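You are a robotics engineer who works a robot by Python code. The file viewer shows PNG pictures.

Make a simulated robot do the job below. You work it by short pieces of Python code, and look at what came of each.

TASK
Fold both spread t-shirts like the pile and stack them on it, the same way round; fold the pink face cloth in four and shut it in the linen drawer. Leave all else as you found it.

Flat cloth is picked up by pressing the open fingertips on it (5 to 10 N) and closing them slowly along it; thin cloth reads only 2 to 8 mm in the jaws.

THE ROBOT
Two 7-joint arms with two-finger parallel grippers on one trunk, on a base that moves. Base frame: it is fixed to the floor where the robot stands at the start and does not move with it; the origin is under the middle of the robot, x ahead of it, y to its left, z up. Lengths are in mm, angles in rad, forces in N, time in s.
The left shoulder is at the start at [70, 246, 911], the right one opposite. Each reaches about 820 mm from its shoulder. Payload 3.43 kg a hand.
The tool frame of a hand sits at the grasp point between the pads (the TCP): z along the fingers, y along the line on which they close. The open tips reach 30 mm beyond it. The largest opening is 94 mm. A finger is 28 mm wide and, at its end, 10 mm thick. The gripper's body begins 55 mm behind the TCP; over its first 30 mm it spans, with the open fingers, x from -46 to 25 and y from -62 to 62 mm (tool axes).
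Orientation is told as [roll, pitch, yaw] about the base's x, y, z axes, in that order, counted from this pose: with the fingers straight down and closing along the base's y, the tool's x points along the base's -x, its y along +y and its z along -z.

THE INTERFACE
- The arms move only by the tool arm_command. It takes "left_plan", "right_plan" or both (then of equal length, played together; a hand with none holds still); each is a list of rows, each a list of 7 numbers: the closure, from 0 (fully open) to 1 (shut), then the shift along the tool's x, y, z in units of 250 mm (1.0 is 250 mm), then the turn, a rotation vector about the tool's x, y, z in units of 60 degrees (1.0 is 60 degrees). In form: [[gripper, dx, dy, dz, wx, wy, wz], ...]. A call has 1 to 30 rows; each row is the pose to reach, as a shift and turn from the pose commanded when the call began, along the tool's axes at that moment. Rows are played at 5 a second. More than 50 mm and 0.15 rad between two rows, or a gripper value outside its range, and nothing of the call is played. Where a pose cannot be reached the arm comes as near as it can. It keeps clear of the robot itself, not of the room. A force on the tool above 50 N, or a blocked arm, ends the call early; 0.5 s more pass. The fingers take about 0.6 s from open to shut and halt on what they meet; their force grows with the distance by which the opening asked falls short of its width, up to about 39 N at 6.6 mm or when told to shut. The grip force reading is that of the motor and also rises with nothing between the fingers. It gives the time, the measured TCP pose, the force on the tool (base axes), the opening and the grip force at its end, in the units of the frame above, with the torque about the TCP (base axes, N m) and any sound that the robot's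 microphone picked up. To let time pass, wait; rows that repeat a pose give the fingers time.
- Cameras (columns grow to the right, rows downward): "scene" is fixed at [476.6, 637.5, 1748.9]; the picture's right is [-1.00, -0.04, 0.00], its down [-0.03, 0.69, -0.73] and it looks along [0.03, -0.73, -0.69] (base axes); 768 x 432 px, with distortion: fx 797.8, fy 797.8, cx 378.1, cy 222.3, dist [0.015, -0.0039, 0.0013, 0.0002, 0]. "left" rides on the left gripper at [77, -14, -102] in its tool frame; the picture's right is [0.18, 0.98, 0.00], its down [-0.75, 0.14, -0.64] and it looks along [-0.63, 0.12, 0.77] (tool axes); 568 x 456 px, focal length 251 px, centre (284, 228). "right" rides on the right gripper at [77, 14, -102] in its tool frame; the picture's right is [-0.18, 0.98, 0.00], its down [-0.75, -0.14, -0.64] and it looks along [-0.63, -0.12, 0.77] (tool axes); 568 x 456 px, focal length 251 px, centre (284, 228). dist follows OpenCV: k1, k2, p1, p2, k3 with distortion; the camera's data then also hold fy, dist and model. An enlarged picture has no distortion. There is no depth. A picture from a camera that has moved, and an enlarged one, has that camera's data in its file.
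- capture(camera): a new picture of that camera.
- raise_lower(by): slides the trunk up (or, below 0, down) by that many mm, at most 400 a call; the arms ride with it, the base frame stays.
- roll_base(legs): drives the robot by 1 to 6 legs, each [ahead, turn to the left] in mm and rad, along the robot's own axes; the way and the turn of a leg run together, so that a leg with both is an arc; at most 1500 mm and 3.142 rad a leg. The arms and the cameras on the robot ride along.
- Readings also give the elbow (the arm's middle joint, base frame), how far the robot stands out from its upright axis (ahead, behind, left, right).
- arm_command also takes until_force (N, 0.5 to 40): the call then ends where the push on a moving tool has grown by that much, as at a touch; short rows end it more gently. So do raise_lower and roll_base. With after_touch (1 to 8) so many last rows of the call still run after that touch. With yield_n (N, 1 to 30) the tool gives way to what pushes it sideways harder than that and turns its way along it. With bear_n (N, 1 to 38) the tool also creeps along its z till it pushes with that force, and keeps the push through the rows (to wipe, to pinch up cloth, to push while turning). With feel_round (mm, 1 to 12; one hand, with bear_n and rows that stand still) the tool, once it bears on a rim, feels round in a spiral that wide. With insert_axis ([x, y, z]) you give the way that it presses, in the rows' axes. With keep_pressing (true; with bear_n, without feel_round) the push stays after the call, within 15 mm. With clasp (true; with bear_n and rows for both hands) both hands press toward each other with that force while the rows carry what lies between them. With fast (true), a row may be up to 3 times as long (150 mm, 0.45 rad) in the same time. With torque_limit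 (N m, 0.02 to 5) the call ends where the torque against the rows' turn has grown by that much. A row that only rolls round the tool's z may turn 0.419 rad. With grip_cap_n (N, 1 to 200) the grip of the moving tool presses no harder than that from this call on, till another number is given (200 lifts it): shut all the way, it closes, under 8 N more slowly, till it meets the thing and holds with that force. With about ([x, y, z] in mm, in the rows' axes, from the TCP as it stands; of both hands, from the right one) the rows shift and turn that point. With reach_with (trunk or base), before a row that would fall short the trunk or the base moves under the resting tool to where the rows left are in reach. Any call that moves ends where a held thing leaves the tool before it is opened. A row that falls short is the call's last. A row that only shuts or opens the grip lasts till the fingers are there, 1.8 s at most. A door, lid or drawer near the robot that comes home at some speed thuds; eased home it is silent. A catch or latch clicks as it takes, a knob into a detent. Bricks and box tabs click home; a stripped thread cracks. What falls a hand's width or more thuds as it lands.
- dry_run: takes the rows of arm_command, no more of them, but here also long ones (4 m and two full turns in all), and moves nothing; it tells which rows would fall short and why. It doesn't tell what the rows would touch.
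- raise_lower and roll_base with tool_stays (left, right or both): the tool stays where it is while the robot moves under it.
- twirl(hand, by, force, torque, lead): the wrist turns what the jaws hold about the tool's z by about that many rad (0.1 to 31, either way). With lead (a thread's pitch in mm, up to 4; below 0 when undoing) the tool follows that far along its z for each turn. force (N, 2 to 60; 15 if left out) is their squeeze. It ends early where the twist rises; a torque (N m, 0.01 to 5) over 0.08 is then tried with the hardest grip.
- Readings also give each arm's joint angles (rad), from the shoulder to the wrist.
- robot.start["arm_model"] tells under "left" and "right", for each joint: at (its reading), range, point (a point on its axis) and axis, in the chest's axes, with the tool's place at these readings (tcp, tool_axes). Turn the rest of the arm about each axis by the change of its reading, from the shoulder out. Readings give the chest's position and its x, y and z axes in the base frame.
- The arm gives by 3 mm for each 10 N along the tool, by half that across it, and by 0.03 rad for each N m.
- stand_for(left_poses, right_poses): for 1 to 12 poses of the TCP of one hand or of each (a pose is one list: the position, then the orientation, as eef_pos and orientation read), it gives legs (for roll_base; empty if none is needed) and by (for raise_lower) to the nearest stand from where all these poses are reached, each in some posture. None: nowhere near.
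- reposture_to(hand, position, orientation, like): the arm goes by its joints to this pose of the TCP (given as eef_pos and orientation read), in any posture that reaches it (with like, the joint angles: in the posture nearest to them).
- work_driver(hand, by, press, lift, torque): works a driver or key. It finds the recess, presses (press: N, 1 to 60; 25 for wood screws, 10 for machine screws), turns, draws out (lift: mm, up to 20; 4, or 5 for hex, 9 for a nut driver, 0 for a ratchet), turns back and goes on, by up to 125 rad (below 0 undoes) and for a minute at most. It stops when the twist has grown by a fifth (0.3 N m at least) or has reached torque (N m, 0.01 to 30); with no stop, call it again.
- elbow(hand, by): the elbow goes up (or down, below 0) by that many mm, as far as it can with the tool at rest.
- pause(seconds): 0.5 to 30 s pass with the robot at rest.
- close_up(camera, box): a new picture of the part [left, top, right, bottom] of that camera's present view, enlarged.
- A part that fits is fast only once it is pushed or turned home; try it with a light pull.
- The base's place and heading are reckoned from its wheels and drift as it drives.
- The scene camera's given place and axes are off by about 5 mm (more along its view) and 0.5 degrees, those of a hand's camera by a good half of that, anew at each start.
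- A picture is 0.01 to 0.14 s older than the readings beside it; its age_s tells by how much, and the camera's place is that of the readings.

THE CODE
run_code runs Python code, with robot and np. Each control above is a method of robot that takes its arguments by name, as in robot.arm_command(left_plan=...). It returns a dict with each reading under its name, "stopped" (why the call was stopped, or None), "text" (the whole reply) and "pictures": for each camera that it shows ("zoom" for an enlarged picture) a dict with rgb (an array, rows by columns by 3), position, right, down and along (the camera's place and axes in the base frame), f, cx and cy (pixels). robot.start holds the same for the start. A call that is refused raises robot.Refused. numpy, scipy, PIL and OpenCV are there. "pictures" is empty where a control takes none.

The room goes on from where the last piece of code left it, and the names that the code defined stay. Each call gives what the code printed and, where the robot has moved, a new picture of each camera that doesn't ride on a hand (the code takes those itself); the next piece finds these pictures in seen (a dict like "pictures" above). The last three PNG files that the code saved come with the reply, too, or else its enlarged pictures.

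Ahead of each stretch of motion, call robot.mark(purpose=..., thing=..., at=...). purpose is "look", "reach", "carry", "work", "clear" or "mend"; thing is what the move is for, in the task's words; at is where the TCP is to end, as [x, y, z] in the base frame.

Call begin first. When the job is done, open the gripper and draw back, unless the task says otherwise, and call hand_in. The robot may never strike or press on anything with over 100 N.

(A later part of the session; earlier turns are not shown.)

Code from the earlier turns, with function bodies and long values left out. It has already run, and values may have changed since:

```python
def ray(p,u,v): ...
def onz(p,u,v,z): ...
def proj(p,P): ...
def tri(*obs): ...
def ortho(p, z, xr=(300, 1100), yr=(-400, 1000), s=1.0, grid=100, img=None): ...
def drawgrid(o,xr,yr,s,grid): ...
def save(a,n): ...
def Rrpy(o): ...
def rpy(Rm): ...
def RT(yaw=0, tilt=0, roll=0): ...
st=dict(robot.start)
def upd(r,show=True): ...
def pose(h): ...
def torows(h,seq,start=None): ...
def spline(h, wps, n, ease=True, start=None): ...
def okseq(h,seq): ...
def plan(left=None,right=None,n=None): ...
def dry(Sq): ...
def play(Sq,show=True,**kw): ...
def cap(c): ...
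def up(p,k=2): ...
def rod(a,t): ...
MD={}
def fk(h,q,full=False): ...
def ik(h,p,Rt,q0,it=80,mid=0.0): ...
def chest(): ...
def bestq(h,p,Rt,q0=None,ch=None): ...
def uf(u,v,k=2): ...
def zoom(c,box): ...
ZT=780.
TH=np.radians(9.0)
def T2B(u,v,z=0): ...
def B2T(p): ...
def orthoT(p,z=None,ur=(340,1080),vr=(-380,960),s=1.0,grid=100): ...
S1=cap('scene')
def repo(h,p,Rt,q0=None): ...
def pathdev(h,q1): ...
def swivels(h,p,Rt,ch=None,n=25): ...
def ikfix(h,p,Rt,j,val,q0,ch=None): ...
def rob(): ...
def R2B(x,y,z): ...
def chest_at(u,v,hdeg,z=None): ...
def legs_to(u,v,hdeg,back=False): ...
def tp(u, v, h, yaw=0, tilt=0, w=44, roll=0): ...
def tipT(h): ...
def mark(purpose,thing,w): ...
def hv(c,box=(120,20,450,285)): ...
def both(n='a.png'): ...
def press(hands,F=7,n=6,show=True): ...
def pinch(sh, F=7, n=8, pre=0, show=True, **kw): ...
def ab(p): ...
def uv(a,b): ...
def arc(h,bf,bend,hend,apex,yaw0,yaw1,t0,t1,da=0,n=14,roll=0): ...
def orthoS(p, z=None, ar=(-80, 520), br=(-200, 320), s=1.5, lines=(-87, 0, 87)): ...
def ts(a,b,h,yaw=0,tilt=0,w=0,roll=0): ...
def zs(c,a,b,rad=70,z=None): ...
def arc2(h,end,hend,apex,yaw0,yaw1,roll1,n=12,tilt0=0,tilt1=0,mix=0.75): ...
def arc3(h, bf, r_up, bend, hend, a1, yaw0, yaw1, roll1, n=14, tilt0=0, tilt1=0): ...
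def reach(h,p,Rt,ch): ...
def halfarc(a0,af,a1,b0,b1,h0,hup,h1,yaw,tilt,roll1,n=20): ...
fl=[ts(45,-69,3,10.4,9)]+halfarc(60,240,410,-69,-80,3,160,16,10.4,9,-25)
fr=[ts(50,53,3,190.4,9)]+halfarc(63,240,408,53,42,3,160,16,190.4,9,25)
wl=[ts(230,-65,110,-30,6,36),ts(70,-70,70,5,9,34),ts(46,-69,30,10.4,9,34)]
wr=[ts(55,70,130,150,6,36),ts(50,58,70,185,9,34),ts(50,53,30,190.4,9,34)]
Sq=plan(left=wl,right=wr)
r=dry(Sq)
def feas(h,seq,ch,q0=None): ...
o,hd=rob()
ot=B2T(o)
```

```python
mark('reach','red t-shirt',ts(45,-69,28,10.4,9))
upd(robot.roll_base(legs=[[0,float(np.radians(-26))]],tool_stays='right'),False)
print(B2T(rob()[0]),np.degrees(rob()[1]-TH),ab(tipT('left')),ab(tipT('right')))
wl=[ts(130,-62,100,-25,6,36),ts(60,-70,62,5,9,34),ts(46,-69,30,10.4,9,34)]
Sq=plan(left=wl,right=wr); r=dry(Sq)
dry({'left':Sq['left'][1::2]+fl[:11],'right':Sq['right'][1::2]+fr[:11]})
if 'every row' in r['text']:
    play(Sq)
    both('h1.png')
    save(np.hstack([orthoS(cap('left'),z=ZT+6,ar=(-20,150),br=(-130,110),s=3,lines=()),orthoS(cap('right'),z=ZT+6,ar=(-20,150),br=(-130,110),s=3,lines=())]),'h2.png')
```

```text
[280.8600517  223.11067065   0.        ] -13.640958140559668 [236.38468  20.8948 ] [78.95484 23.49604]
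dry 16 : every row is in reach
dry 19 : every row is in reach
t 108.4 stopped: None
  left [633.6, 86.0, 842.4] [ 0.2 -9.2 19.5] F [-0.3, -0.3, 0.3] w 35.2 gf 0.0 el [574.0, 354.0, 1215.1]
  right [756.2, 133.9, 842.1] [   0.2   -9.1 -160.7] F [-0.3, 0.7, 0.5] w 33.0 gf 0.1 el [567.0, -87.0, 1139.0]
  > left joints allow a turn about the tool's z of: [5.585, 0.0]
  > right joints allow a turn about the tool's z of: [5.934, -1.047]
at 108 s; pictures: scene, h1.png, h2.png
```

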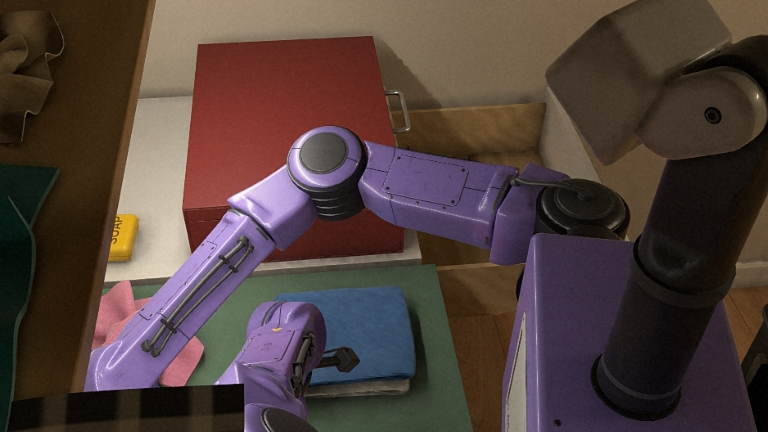

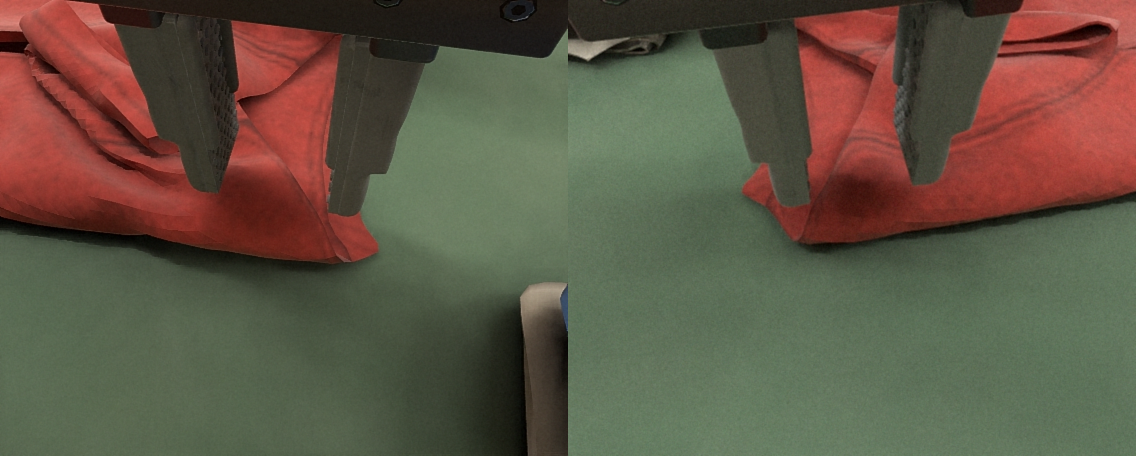

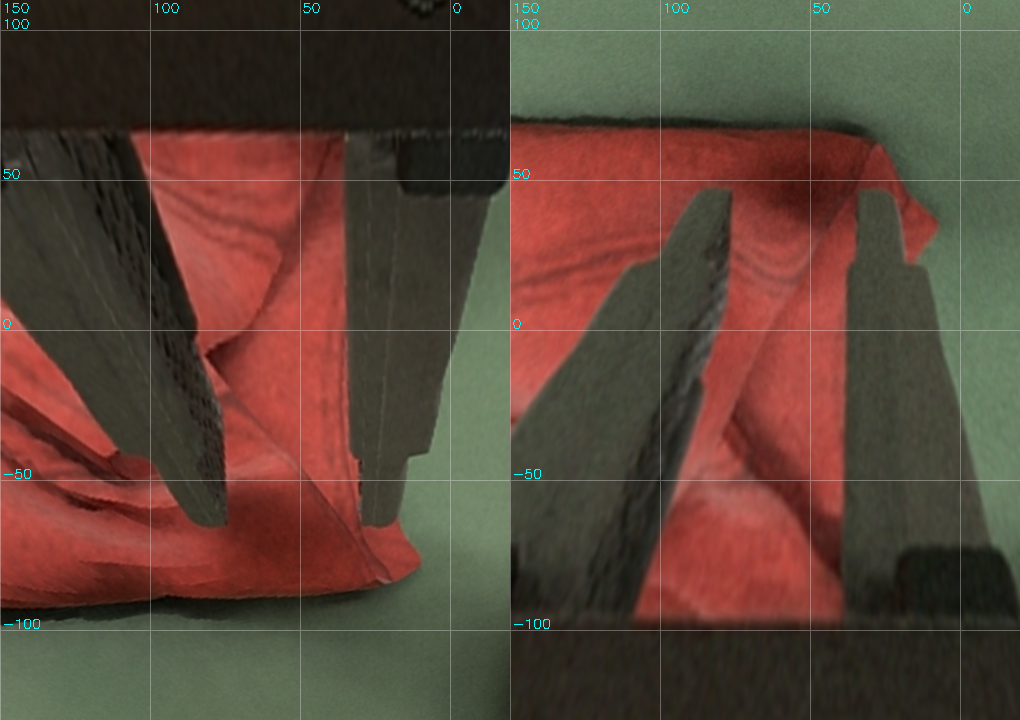

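```python
Sq=plan(left=[ts(45,-73,10,10.4,9,35)],right=[ts(47,52,10,190.4,9,35)],n=2)
mark('work','red t-shirt',Sq['left'][-1]); play(Sq,show=False)
pinch({'left':13,'right':-13},F=8,pre=6,n=7)
both('h1.png')
print(ab(tipT('left')),ab(tipT('right')))
```

```text
t 112.7 stopped: None
  left [628.3, 93.9, 814.8] [-0.7 -8.8 19.2] F [0.6, -4.1, 7.6] w 4.9 gf 5.9 el [582.0, 360.0, 1196.0]
  right [751.5, 139.4, 815.1] [ 1.000e-01 -8.900e+00 -1.606e+02] F [0.4, -3.5, 8.9] w 3.7 gf 39.0 el [568.0, -80.0, 1126.0]
  > left joints allow a turn about the tool's z of: [5.411, -0.349]
  > right joints allow a turn about the tool's z of: [5.934, -0.873]
[array([639.8,  -5.1,   5.2]), array([759.5,  19.2,   5.5])]
[ 55.24704 -71.92452] [57.60252 50.1864 ]
at 113 s; pictures: scene, h1.png
```

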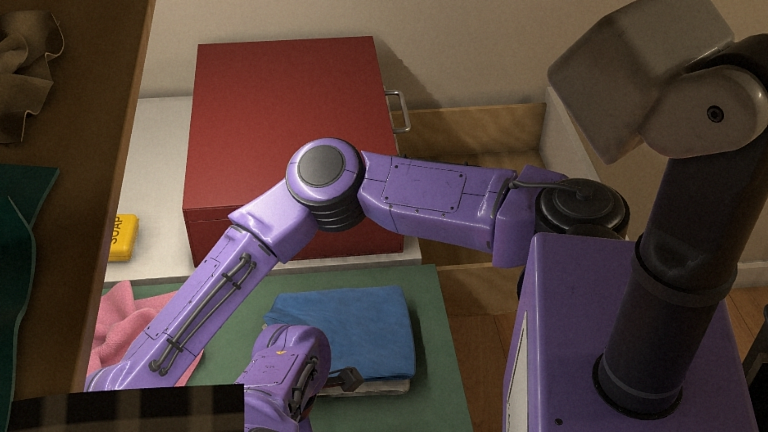

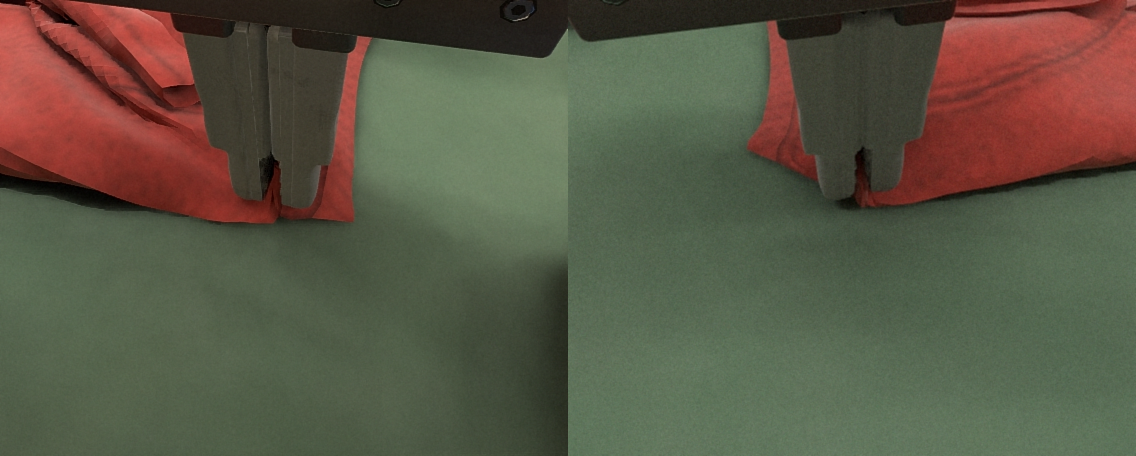

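```python
fl=halfarc(55,238,400,-72,-80,3,160,18,10.4,9,-25); fr=halfarc(57.5,238,400,50,43,3,160,18,190.4,9,25)
Sq={'left':fl[:10],'right':fr[:10]}
r=dry(Sq); print([okseq(h,s) for h,s in Sq.items()]); assert 'every row' in r['text']
mark('work','red t-shirt',fl[-1]); play(Sq)
save(np.hstack([up(cap('left'),1),up(cap('right'),1)]),'h1.png'); both('h2.png')
```

```text
dry 10 : every row is in reach
[True, True]
t 115.4 stopped: None
  left [561.7, 270.7, 971.2] [-11.8  -9.   19.7] F [0.6, 0.1, 0.4] w 2.7 gf 38.9 el [546.0, 582.0, 1333.0]
  right [686.4, 314.7, 971.4] [  12.    -8.9 -160.3] F [-0.6, 0.2, -0.1] w 3.7 gf 39.8 el [569.0, 62.0, 1230.0]
  > left joints allow a turn about the tool's z of: [5.76, -1.396]
  > right joints allow a turn about the tool's z of: [1.745, -1.92]
at 118 s; pictures: scene, h1.png, h2.png
```

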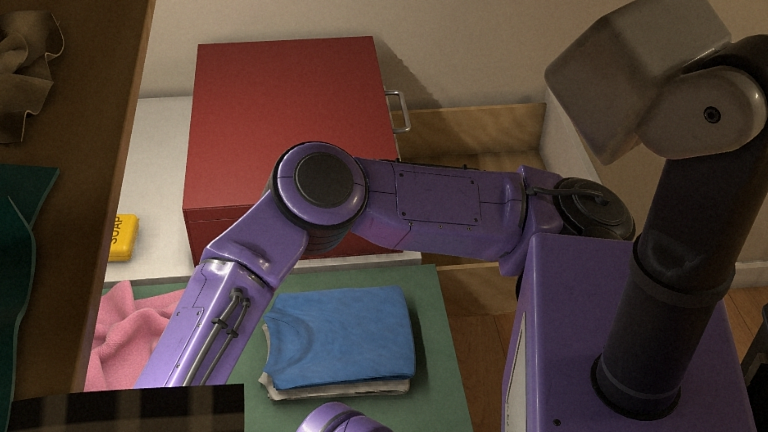

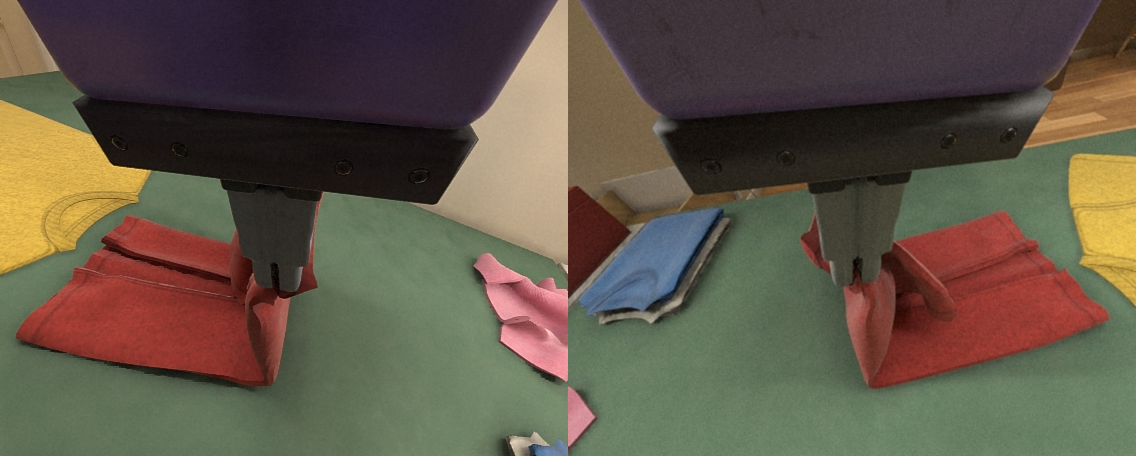

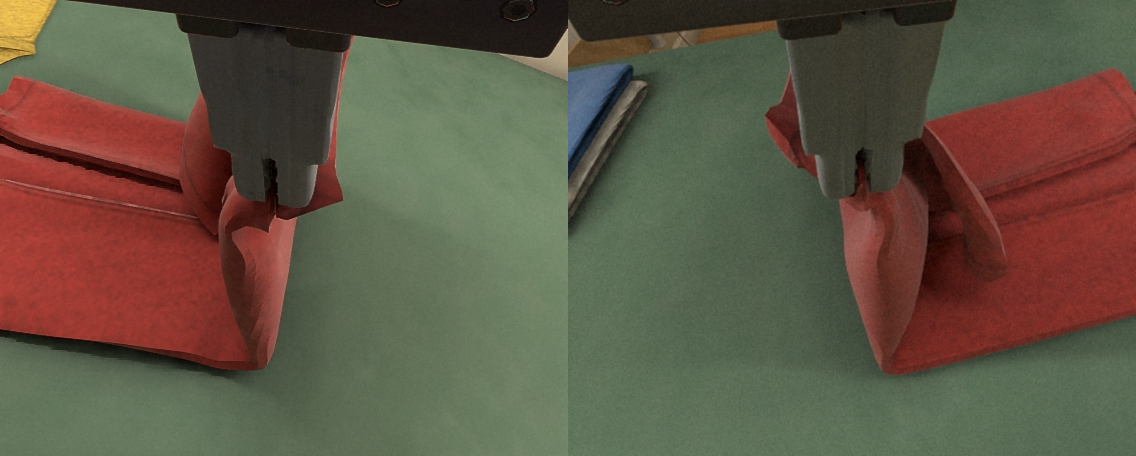

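```python
Sn=cap('scene'); d=np.abs(Sn['rgb'].astype(int)-S1['rgb'].astype(int)).mean(2); print('plaid diff',d[395:430,20:235].mean(), d[0:140,0:60].mean())
upd(robot.roll_base(legs=[[0,float(np.radians(31))]],tool_stays='both'))
print(B2T(rob()[0]),np.degrees(rob()[1]-TH),ab(tipT('left')),ab(tipT('right')))
save(np.hstack([orthoS(cap('left'),z=ZT+4,ar=(150,520),br=(-130,130),s=1.5,lines=()),orthoS(cap('right'),z=ZT+4,ar=(150,520),br=(-130,130),s=1.5,lines=())]),'h1.png')
Sq={'left':fl[10:],'right':fr[10:]}
r=dry(Sq); print([okseq(h,s) for h,s in Sq.items()])
```

```text
plaid diff 2.214883720930233 2.2130158730158733
t 124.0 stopped: None
  left [561.8, 273.8, 971.4] [-11.9  -8.9  20.2] F [0.1, 1.1, 0.4] w 2.7 gf 38.8 el [436.0, 594.0, 1295.0]
  right [685.7, 318.8, 970.9] [  12.2   -9.1 -159.9] F [-1.0, -0.3, 0.1] w 3.7 gf 39.3 el [685.0, 48.0, 1260.0]
[280.25087627 221.18222431   0.        ] 17.871720591635608 [241.20768 -74.89556] [242.3552   47.70588]
dry 10 : every row is in reach
[True, True]
at 124 s; pictures: scene, h1.png
```

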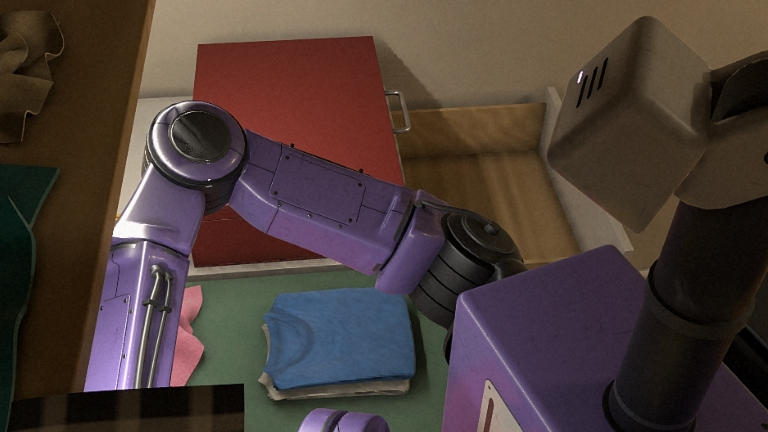

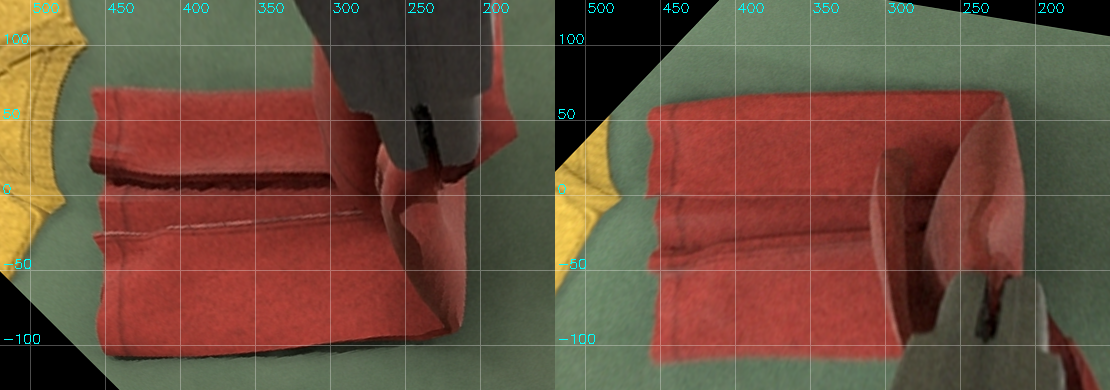

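```python
fl=halfarc(55,241,410,-72,-80,3,160,18,10.4,9,-25); fr=halfarc(57.5,242,410,50,43,3,160,18,190.4,9,25)
Sq={'left':fl[10:],'right':fr[10:]}
r=dry(Sq); assert 'every row' in r['text']
mark('work','red t-shirt',fl[-1]); play(Sq)
both('h2.png')
save(np.hstack([orthoS(cap('left'),z=ZT+10,ar=(180,520),br=(-130,130),s=1.6,lines=()),orthoS(cap('right'),z=ZT+10,ar=(180,520),br=(-130,130),s=1.6,lines=())]),'h1.png')
save(np.hstack([up(cap('left'),1),up(cap('right'),1)]),'h3.png')
```

```text
dry 10 : every row is in reach
t 127.0 stopped: None
  left [498.8, 438.2, 831.7] [-25.   -9.   19.1] F [0.5, 1.8, 2.1] w 2.7 gf 39.4 el [339.0, 767.0, 1182.0]
  right [622.7, 480.8, 831.7] [  25.    -8.9 -160.5] F [-1.4, -1.1, 1.1] w 3.6 gf 38.7 el [633.0, 271.0, 1164.0]
  > left joints allow a turn about the tool's z of: [5.934, -1.222]
  > right joints allow a turn about the tool's z of: [1.571, -2.443]
at 127 s; pictures: scene, h2.png, h1.png, h3.png
```

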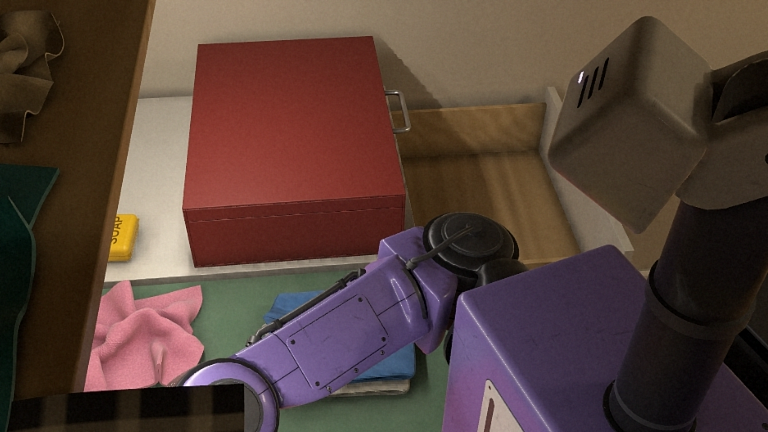

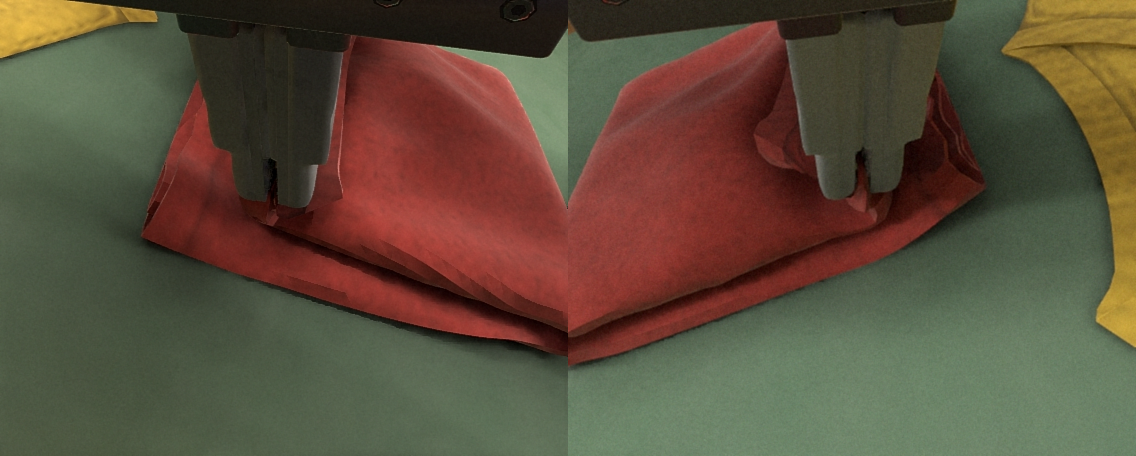

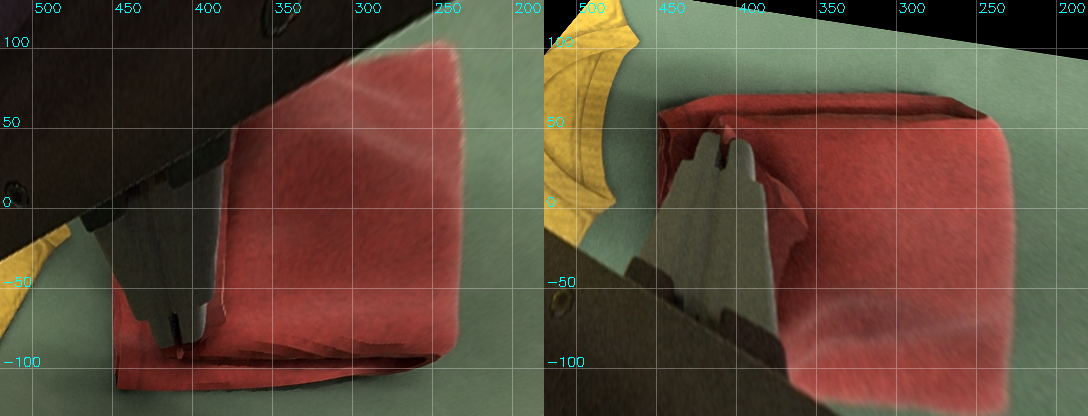

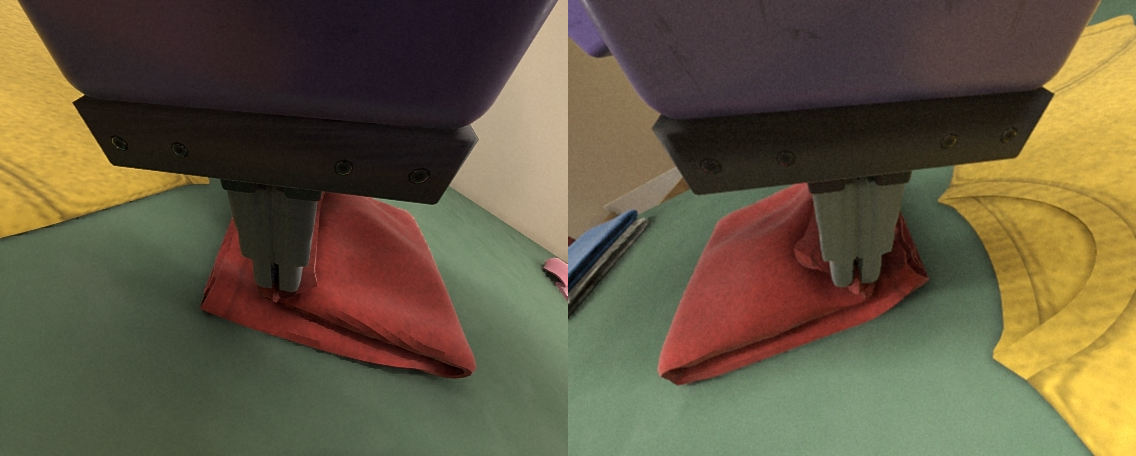

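```python
mark('work','red t-shirt',ts(485,-80,14,10.4,9))
def sweep(b,yaw,sg):
    return [ts(411,b,16,yaw,9,14,sg*22),ts(413,b,15,yaw,9,16,sg*18),ts(424,b,14,yaw,9,16,sg*13),ts(438,b,14,yaw,9,16,sg*8),ts(452,b,13,yaw,9,16,sg*4),ts(466,b,13,yaw,9,16,0)]
Sq={'left':sweep(-78,10.4,-1),'right':sweep(41,190.4,1)}
r=dry(Sq); assert 'every row' in r['text']
play(Sq)
both('h1.png'); save(np.hstack([up(cap('left'),1),up(cap('right'),1)]),'h2.png')
```

```text
dry 6 : every row is in reach
t 129.3 stopped: None
  left [486.7, 478.4, 824.8] [ 0.1 -9.  19.5] F [-0.5, -0.3, 0.4] w 15.6 gf 0.0 el [391.0, 718.0, 1226.0]
  right [608.1, 521.9, 824.1] [   0.    -9.  -160.6] F [0.0, -0.4, 1.0] w 15.6 gf 0.0 el [665.0, 228.0, 1152.0]
  > left joints allow a turn about the tool's z of: [5.236, -0.873]
  > right joints allow a turn about the tool's z of: [3.316, -1.745]
at 129 s; pictures: scene, h1.png, h2.png
```

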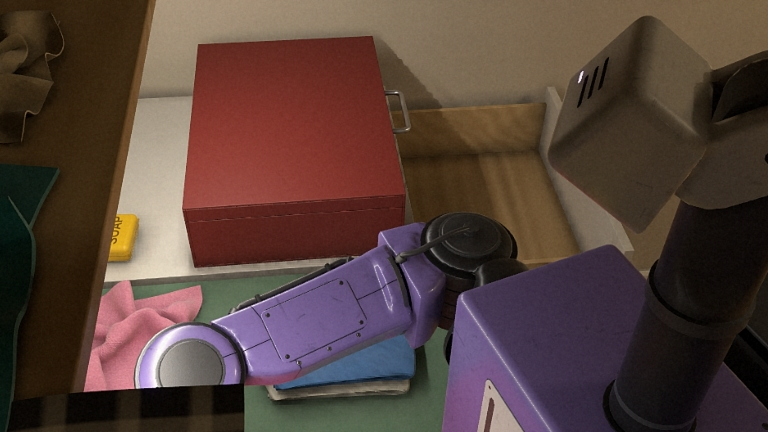

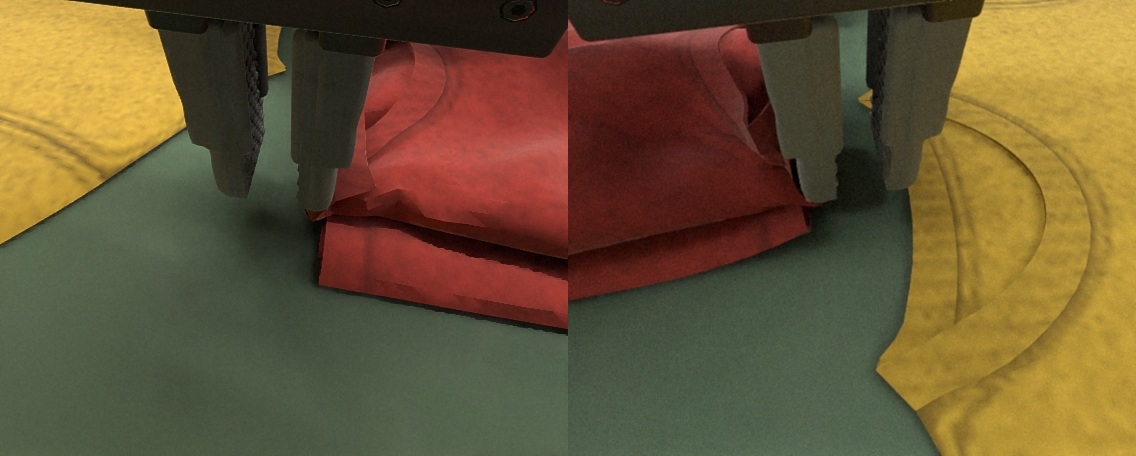

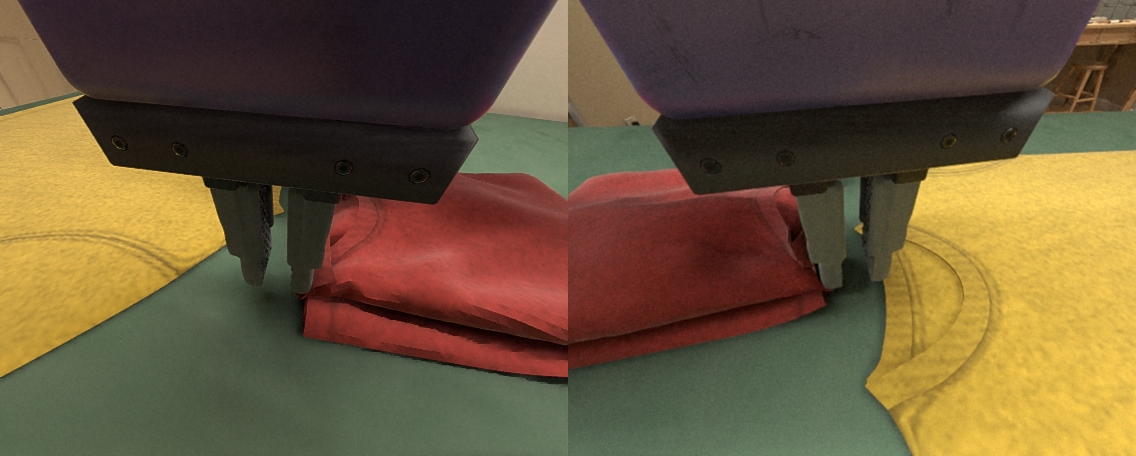

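```python
def sweep2(b,yaw): return [ts(480,b,12,yaw,9,16),ts(494,b,12,yaw,9,16),ts(506,b,15,yaw,9,18)]
Sq={'left':sweep2(-76,10.4),'right':sweep2(39,190.4)}
r=dry(Sq); assert 'every row' in r['text']
play(Sq,show=False)
mark('clear','red t-shirt',ts(440,-110,90,10.4,9))
Sq=plan(left=[ts(505,-85,45,10.4,7,30),ts(440,-110,90,10.4,4,50)],right=[ts(505,48,45,190.4,7,30),ts(440,75,90,190.4,4,50)],n=4)
r=dry(Sq); assert 'every row' in r['text']
play(Sq)
za=zs('left',360,-15,130,z=ZT+15); zb=zs('right',360,-15,130,z=ZT+15)
save(np.hstack([za['rgb'][::-1,::-1],zb['rgb'][::-1,::-1]]) if za['rgb'].shape[0]==zb['rgb'].shape[0] else za['rgb'][::-1,::-1],'h1.png')
save(np.hstack([orthoS(cap('left'),z=ZT+15,ar=(180,540),br=(-150,130),s=1.6,lines=()),orthoS(cap('right'),z=ZT+15,ar=(180,540),br=(-150,130),s=1.6,lines=())]),'h2.png')
save(np.hstack([up(cap('left'),1),up(cap('right'),1)]),'h3.png')
```

```text
dry 3 : every row is in reach
dry 4 : every row is in reach
t 132.1 stopped: None
  left [466.7, 445.1, 901.5] [-0.1 -4.1 19.6] F [-0.2, 0.4, -0.4] w 49.6 gf 0.0 el [374.0, 703.0, 1284.0]
  right [645.5, 508.3, 900.6] [ 1.000e-01 -4.000e+00 -1.608e+02] F [-0.2, -0.1, 0.4] w 49.6 gf 0.1 el [677.0, 196.0, 1203.0]
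  > left joints allow a turn about the tool's z of: [5.236, -2.269]
  > right joints allow a turn about the tool's z of: [3.491, -1.92]
at 132 s; pictures: scene, h1.png, h2.png, h3.png
```

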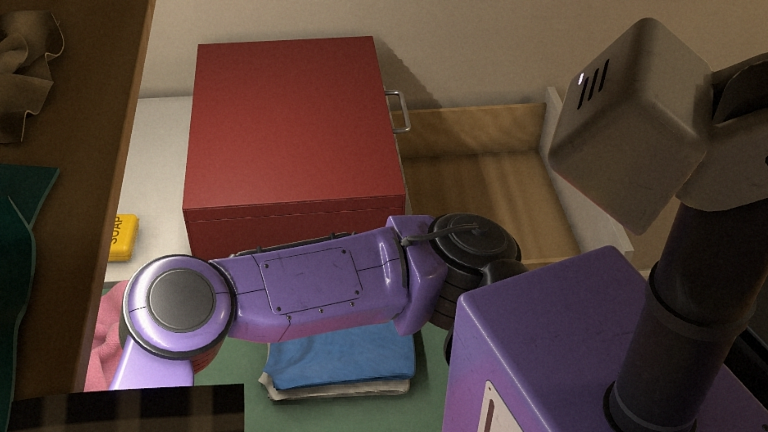

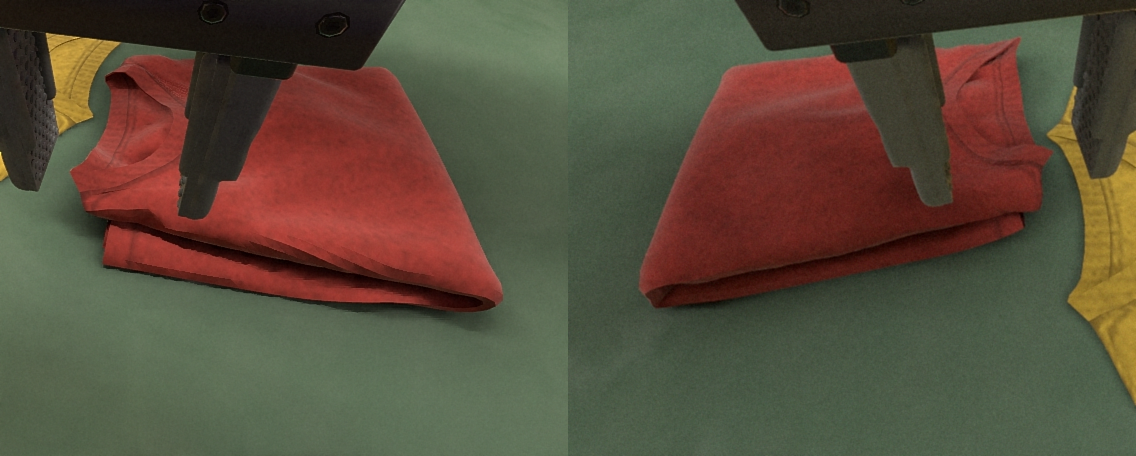

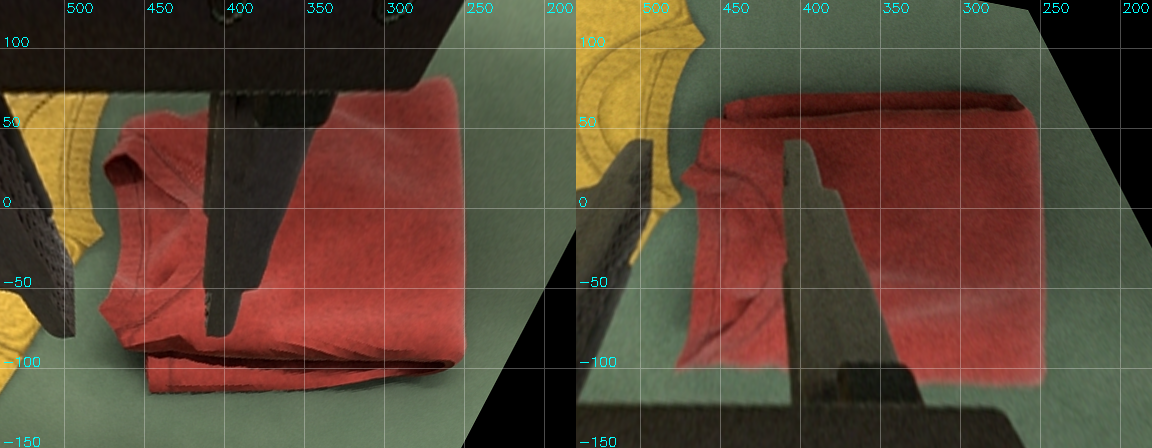

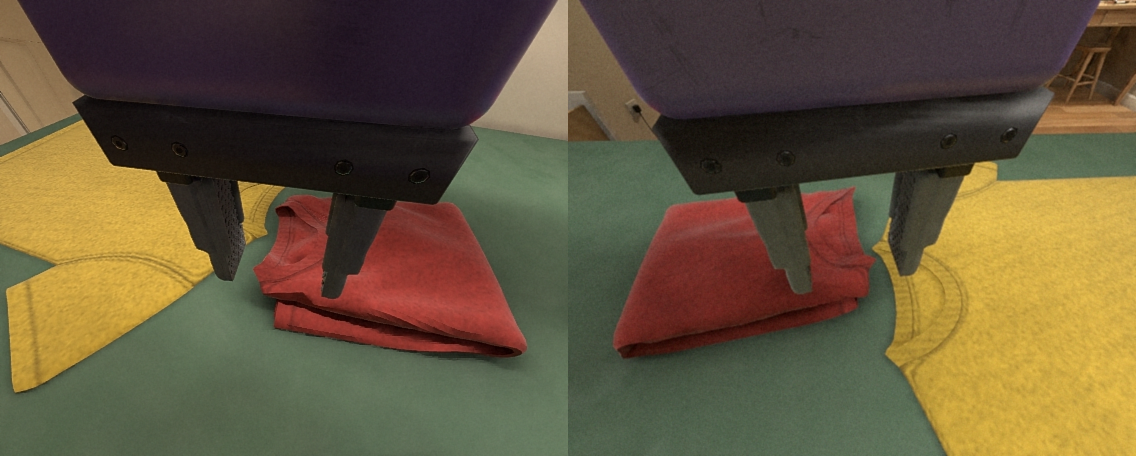

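```python
wl=[ts(420,-95,60,-50,0,48,8),ts(410,-88,32,-79.6,0,48,14)]; wr=[ts(420,52,60,130,0,44,8),ts(410,50,32,100.4,0,44,14)]
mark('reach','folded red t-shirt',wl[-1])
upd(robot.roll_base(legs=[[-55,0]]),False)
Sq=plan(left=wl,right=wr); r=dry(Sq)
dry({'left':[Sq['left'][-1],ts(410,-88,1,-79.6,0,48,14),ts(410,-68,3,-79.6,0,0,14),ts(330,-68,200,-79.6,0,0,14)],'right':[Sq['right'][-1],ts(410,50,1,100.4,0,44,14),ts(410,33,3,100.4,0,0,14),ts(330,33,200,100.4,0,0,14)]})
if 'every row' in r['text']:
    play(Sq)
    both('h1.png')
    save(np.hstack([orthoS(cap('left'),z=ZT+5,ar=(330,500),br=(-150,110),s=3,lines=()),orthoS(cap('right'),z=ZT+5,ar=(330,500),br=(-150,110),s=3,lines=())]),'h2.png')
```

```text
dry 13 : every row is in reach
dry 4 : every row is in reach
t 137.2 stopped: None
  left [493.5, 422.3, 848.8] [ 13.8  -0.1 -70.6] F [-0.1, -0.7, 0.0] w 49.6 gf 0.1 el [361.0, 680.0, 1208.0]
  right [637.3, 473.4, 848.4] [1.390e+01 1.000e-01 1.094e+02] F [0.4, 0.3, 1.5] w 43.5 gf 0.0 el [613.0, 204.0, 1197.0]
  > left joints allow a turn about the tool's z of: [3.491, -2.269]
  > right joints allow a turn about the tool's z of: [2.793, -3.142]
at 137 s; pictures: scene, h1.png, h2.png
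```

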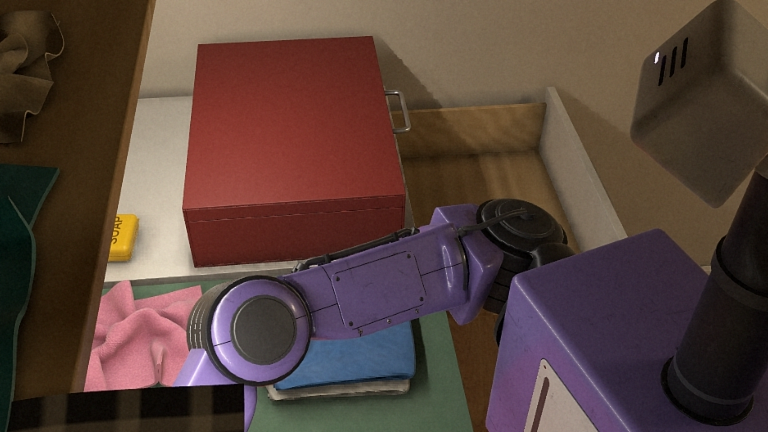

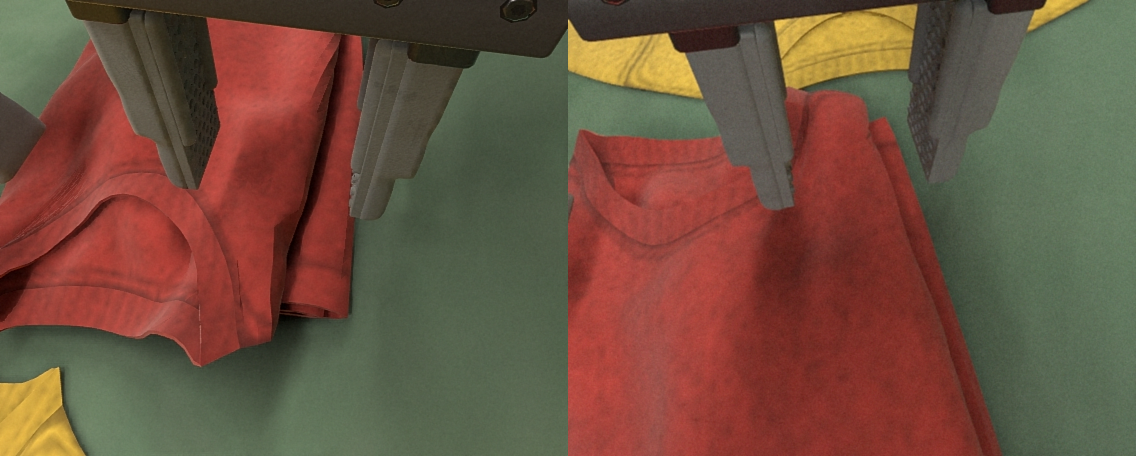

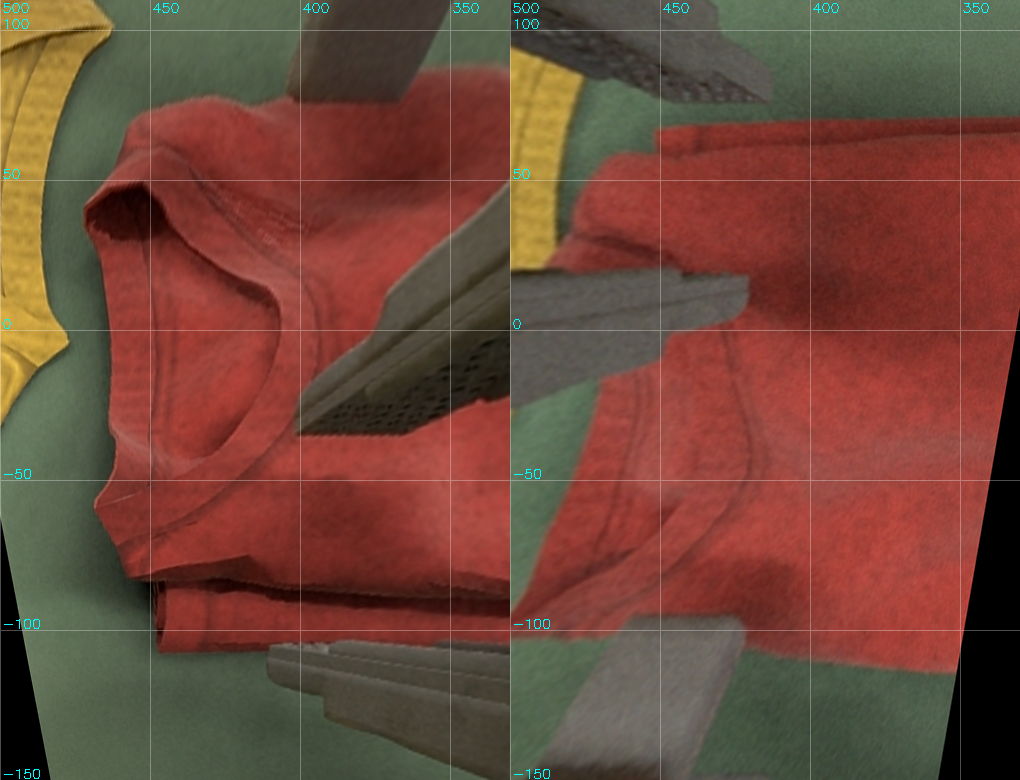

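```python
Sq=plan(left=[ts(408,-88,5,-79.6,0,49,14)],right=[ts(408,52,5,100.4,0,44,14)],n=3)
mark('work','folded red t-shirt',Sq['left'][-1]); play(Sq,show=False)
press(['left','right'],F=5,n=4)
both('h1.png')
pinch({'left':18,'right':15},F=5,pre=0,n=8)
both('h2.png')
print(ab(tipT('left')),ab(tipT('right')))
```

```text
t 139.8 stopped: None
  left [494.9, 420.3, 817.3] [ 14.1   0.1 -70.6] F [-0.9, 0.0, 0.4] w 49.6 gf 0.0 el [372.0, 671.0, 1189.0]
  right [639.1, 471.1, 819.3] [ 1.430e+01 -1.000e-01  1.095e+02] F [0.3, -0.2, 1.5] w 43.5 gf 0.1 el [613.0, 208.0, 1178.0]
  > left joints allow a turn about the tool's z of: [3.665, -2.269]
  > right joints allow a turn about the tool's z of: [2.967, -3.142]
[array([561.7, 339.1,   8.2]), array([697.6, 364. ,  10.2])]
t 142.0 stopped: None
  left [511.0, 426.0, 817.7] [ 14.    0.1 -70.6] F [-2.5, 0.1, 2.9] w 7.0 gf 14.6 el [372.0, 672.0, 1190.0]
  right [624.2, 465.4, 820.5] [ 14.1   0.  109.5] F [1.6, -0.9, 5.0] w 4.2 gf 39.1 el [613.0, 205.0, 1188.0]
  > left joints allow a turn about the tool's z of: [3.491, -2.443]
  > right joints allow a turn about the tool's z of: [2.618, -3.142]
[array([578.5, 342.2,   8.6]), array([682.1, 360.7,  11.4])]
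[407.88532 -69.7052 ] [407.43392  35.52576]
at 143 s; pictures: scene, h1.png, h2.png
```

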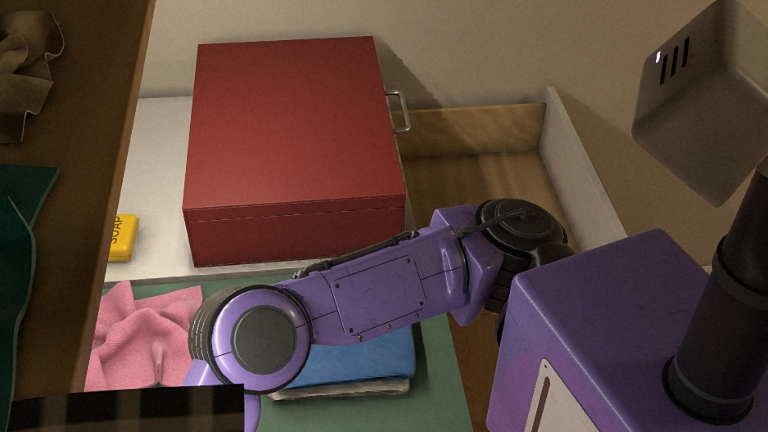

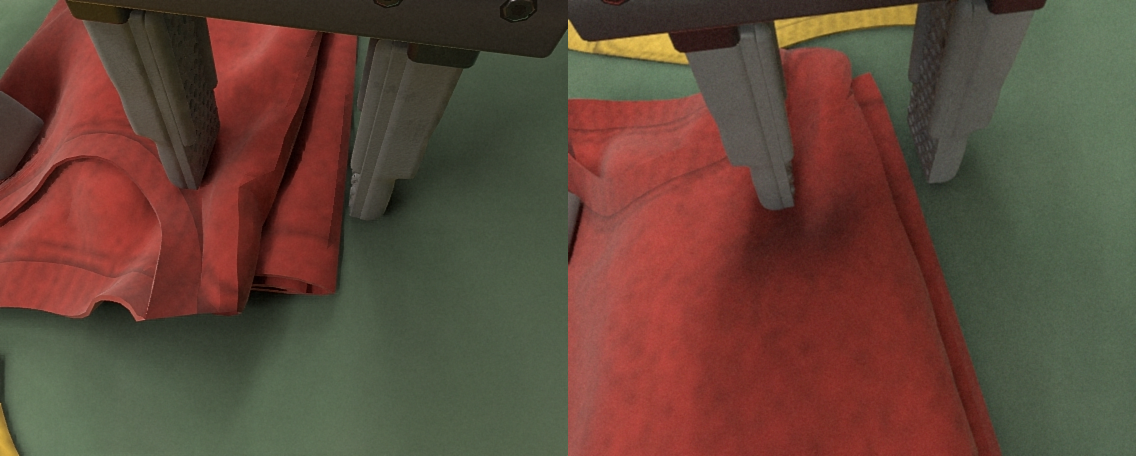

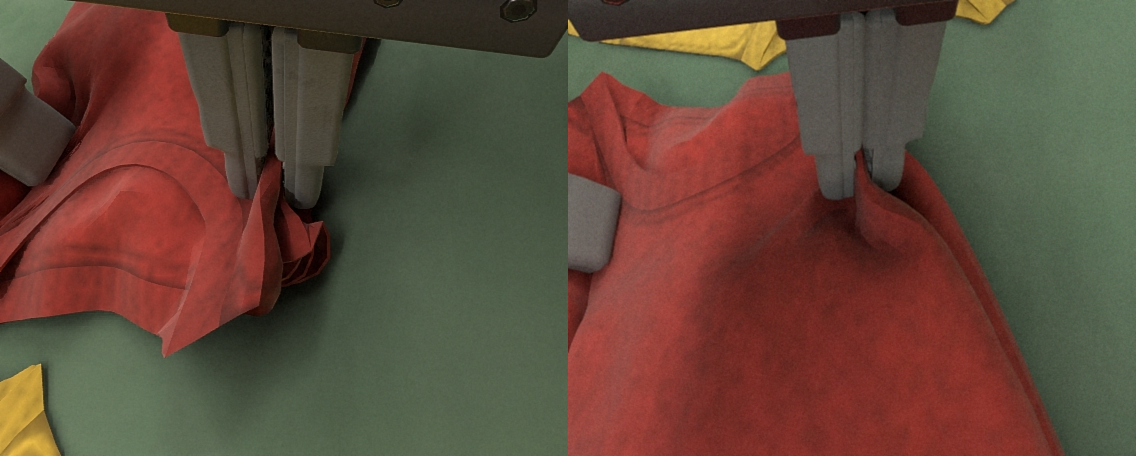

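```python
Sq=plan(left=[ts(406,-71,28,-79.6,0,0,14)],right=[ts(406,37,28,100.4,0,0,14)],n=3)
mark('carry','folded red t-shirt',Sq['left'][-1]); play(Sq)
a=zoom('left',[180,100,400,280]); b=zoom('right',[170,100,390,280])
save(np.hstack([a['rgb'][::-1,::-1],b['rgb'][::-1,::-1]]),'h1.png')
save(np.hstack([up(cap('left'),1),up(cap('right'),1)]),'h2.png')
```

```text
t 144.5 stopped: None
  left [512.3, 424.2, 839.0] [ 14.1   0.1 -70.6] F [-0.8, 0.1, -0.8] w 7.0 gf 14.5 el [368.0, 672.0, 1206.0]
  right [626.0, 464.3, 837.3] [ 1.420e+01 -1.000e-01  1.095e+02] F [0.0, -0.1, 1.0] w 4.1 gf 39.1 el [614.0, 201.0, 1200.0]
  > left joints allow a turn about the tool's z of: [3.491, -2.443]
  > right joints allow a turn about the tool's z of: [2.618, -3.142]
at 145 s; pictures: scene, h1.png, h2.png
```

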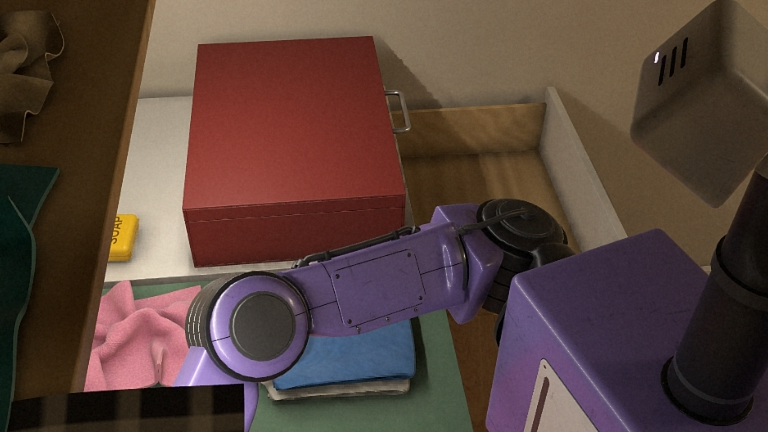

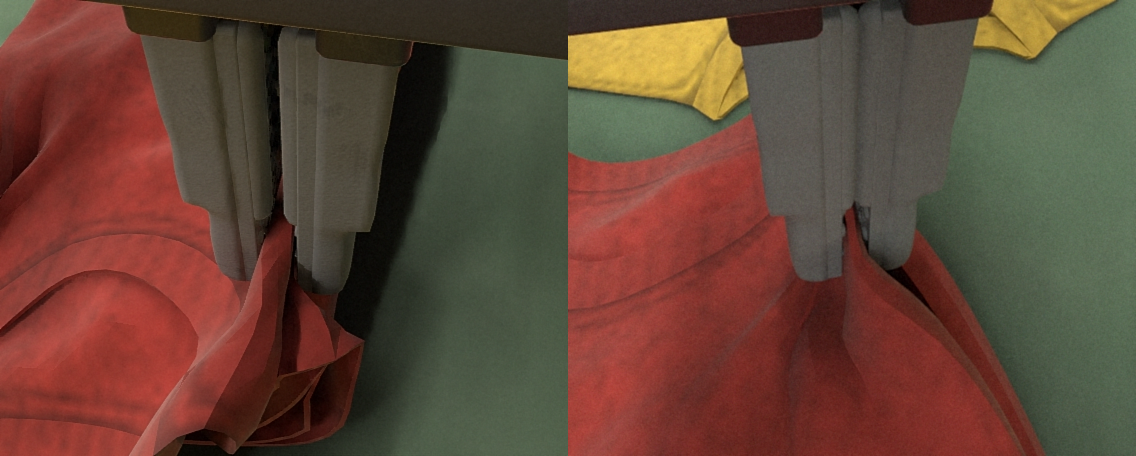

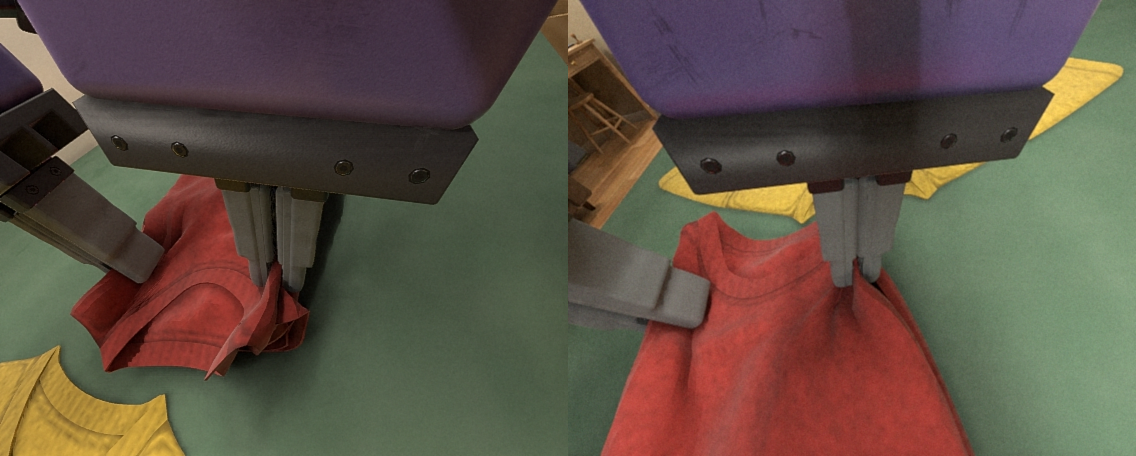

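```python
mark('mend','folded red t-shirt',ts(406,36,1,100.4,0,0,12))
Lh=ts(407,-71,9,-79.6,0,0,14)
seqR=[ts(407,37,18,100.4,0,0,14),ts(407,38,12,100.4,0,0,14),ts(407,46,13,100.4,0,24,13),ts(406,55,13,100.4,0,48,12),ts(406,55,13,100.4,0,50,12),ts(406,55,5,100.4,0,50,12),ts(406,55,0.5,100.4,0,50,12)]
Sq={'left':[ts(407,-71,18,-79.6,0,0,14)]+[Lh]*6,'right':seqR}
play(Sq)
b1=hv('right')
Sq={'right':[ts(406,55-19*k/9,0.0,100.4,0,50*(1-k/9),12) for k in range(1,10)]+[ts(406,36,0.5,100.4,0,0,12)]*2}
play(Sq); print(tipT('right'))
b2=hv('right')
save(np.hstack([b1['rgb'][::-1,::-1],b2['rgb'][::-1,::-1]]),'h1.png')
```

```text
t 146.7 stopped: None
  left [509.3, 424.6, 821.2] [ 14.1   0.1 -70.6] F [-1.0, 0.2, 2.1] w 7.0 gf 13.9 el [371.0, 671.0, 1192.0]
  right [642.4, 470.6, 818.2] [ 1.190e+01 -1.000e-01  1.092e+02] F [-0.2, 0.0, 1.3] w 48.5 gf 0.1 el [612.0, 209.0, 1185.0]
  > left joints allow a turn about the tool's z of: [3.491, -2.443]
  > right joints allow a turn about the tool's z of: [2.793, -3.142]
t 148.9 stopped: None
  left [509.1, 424.4, 821.2] [ 14.1   0.1 -70.6] F [-1.0, 0.4, 2.0] w 7.0 gf 14.4 el [372.0, 671.0, 1192.0]
  right [626.6, 464.5, 816.3] [ 1.140e+01 -1.000e-01  1.091e+02] F [5.1, 0.6, 12.9] w 7.1 gf 11.4 el [612.0, 206.0, 1195.0]
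  > right joints allow a turn about the tool's z of: [2.618, -3.142]
[685.7 359.8   6.9]
at 149 s; pictures: scene, h1.png
```

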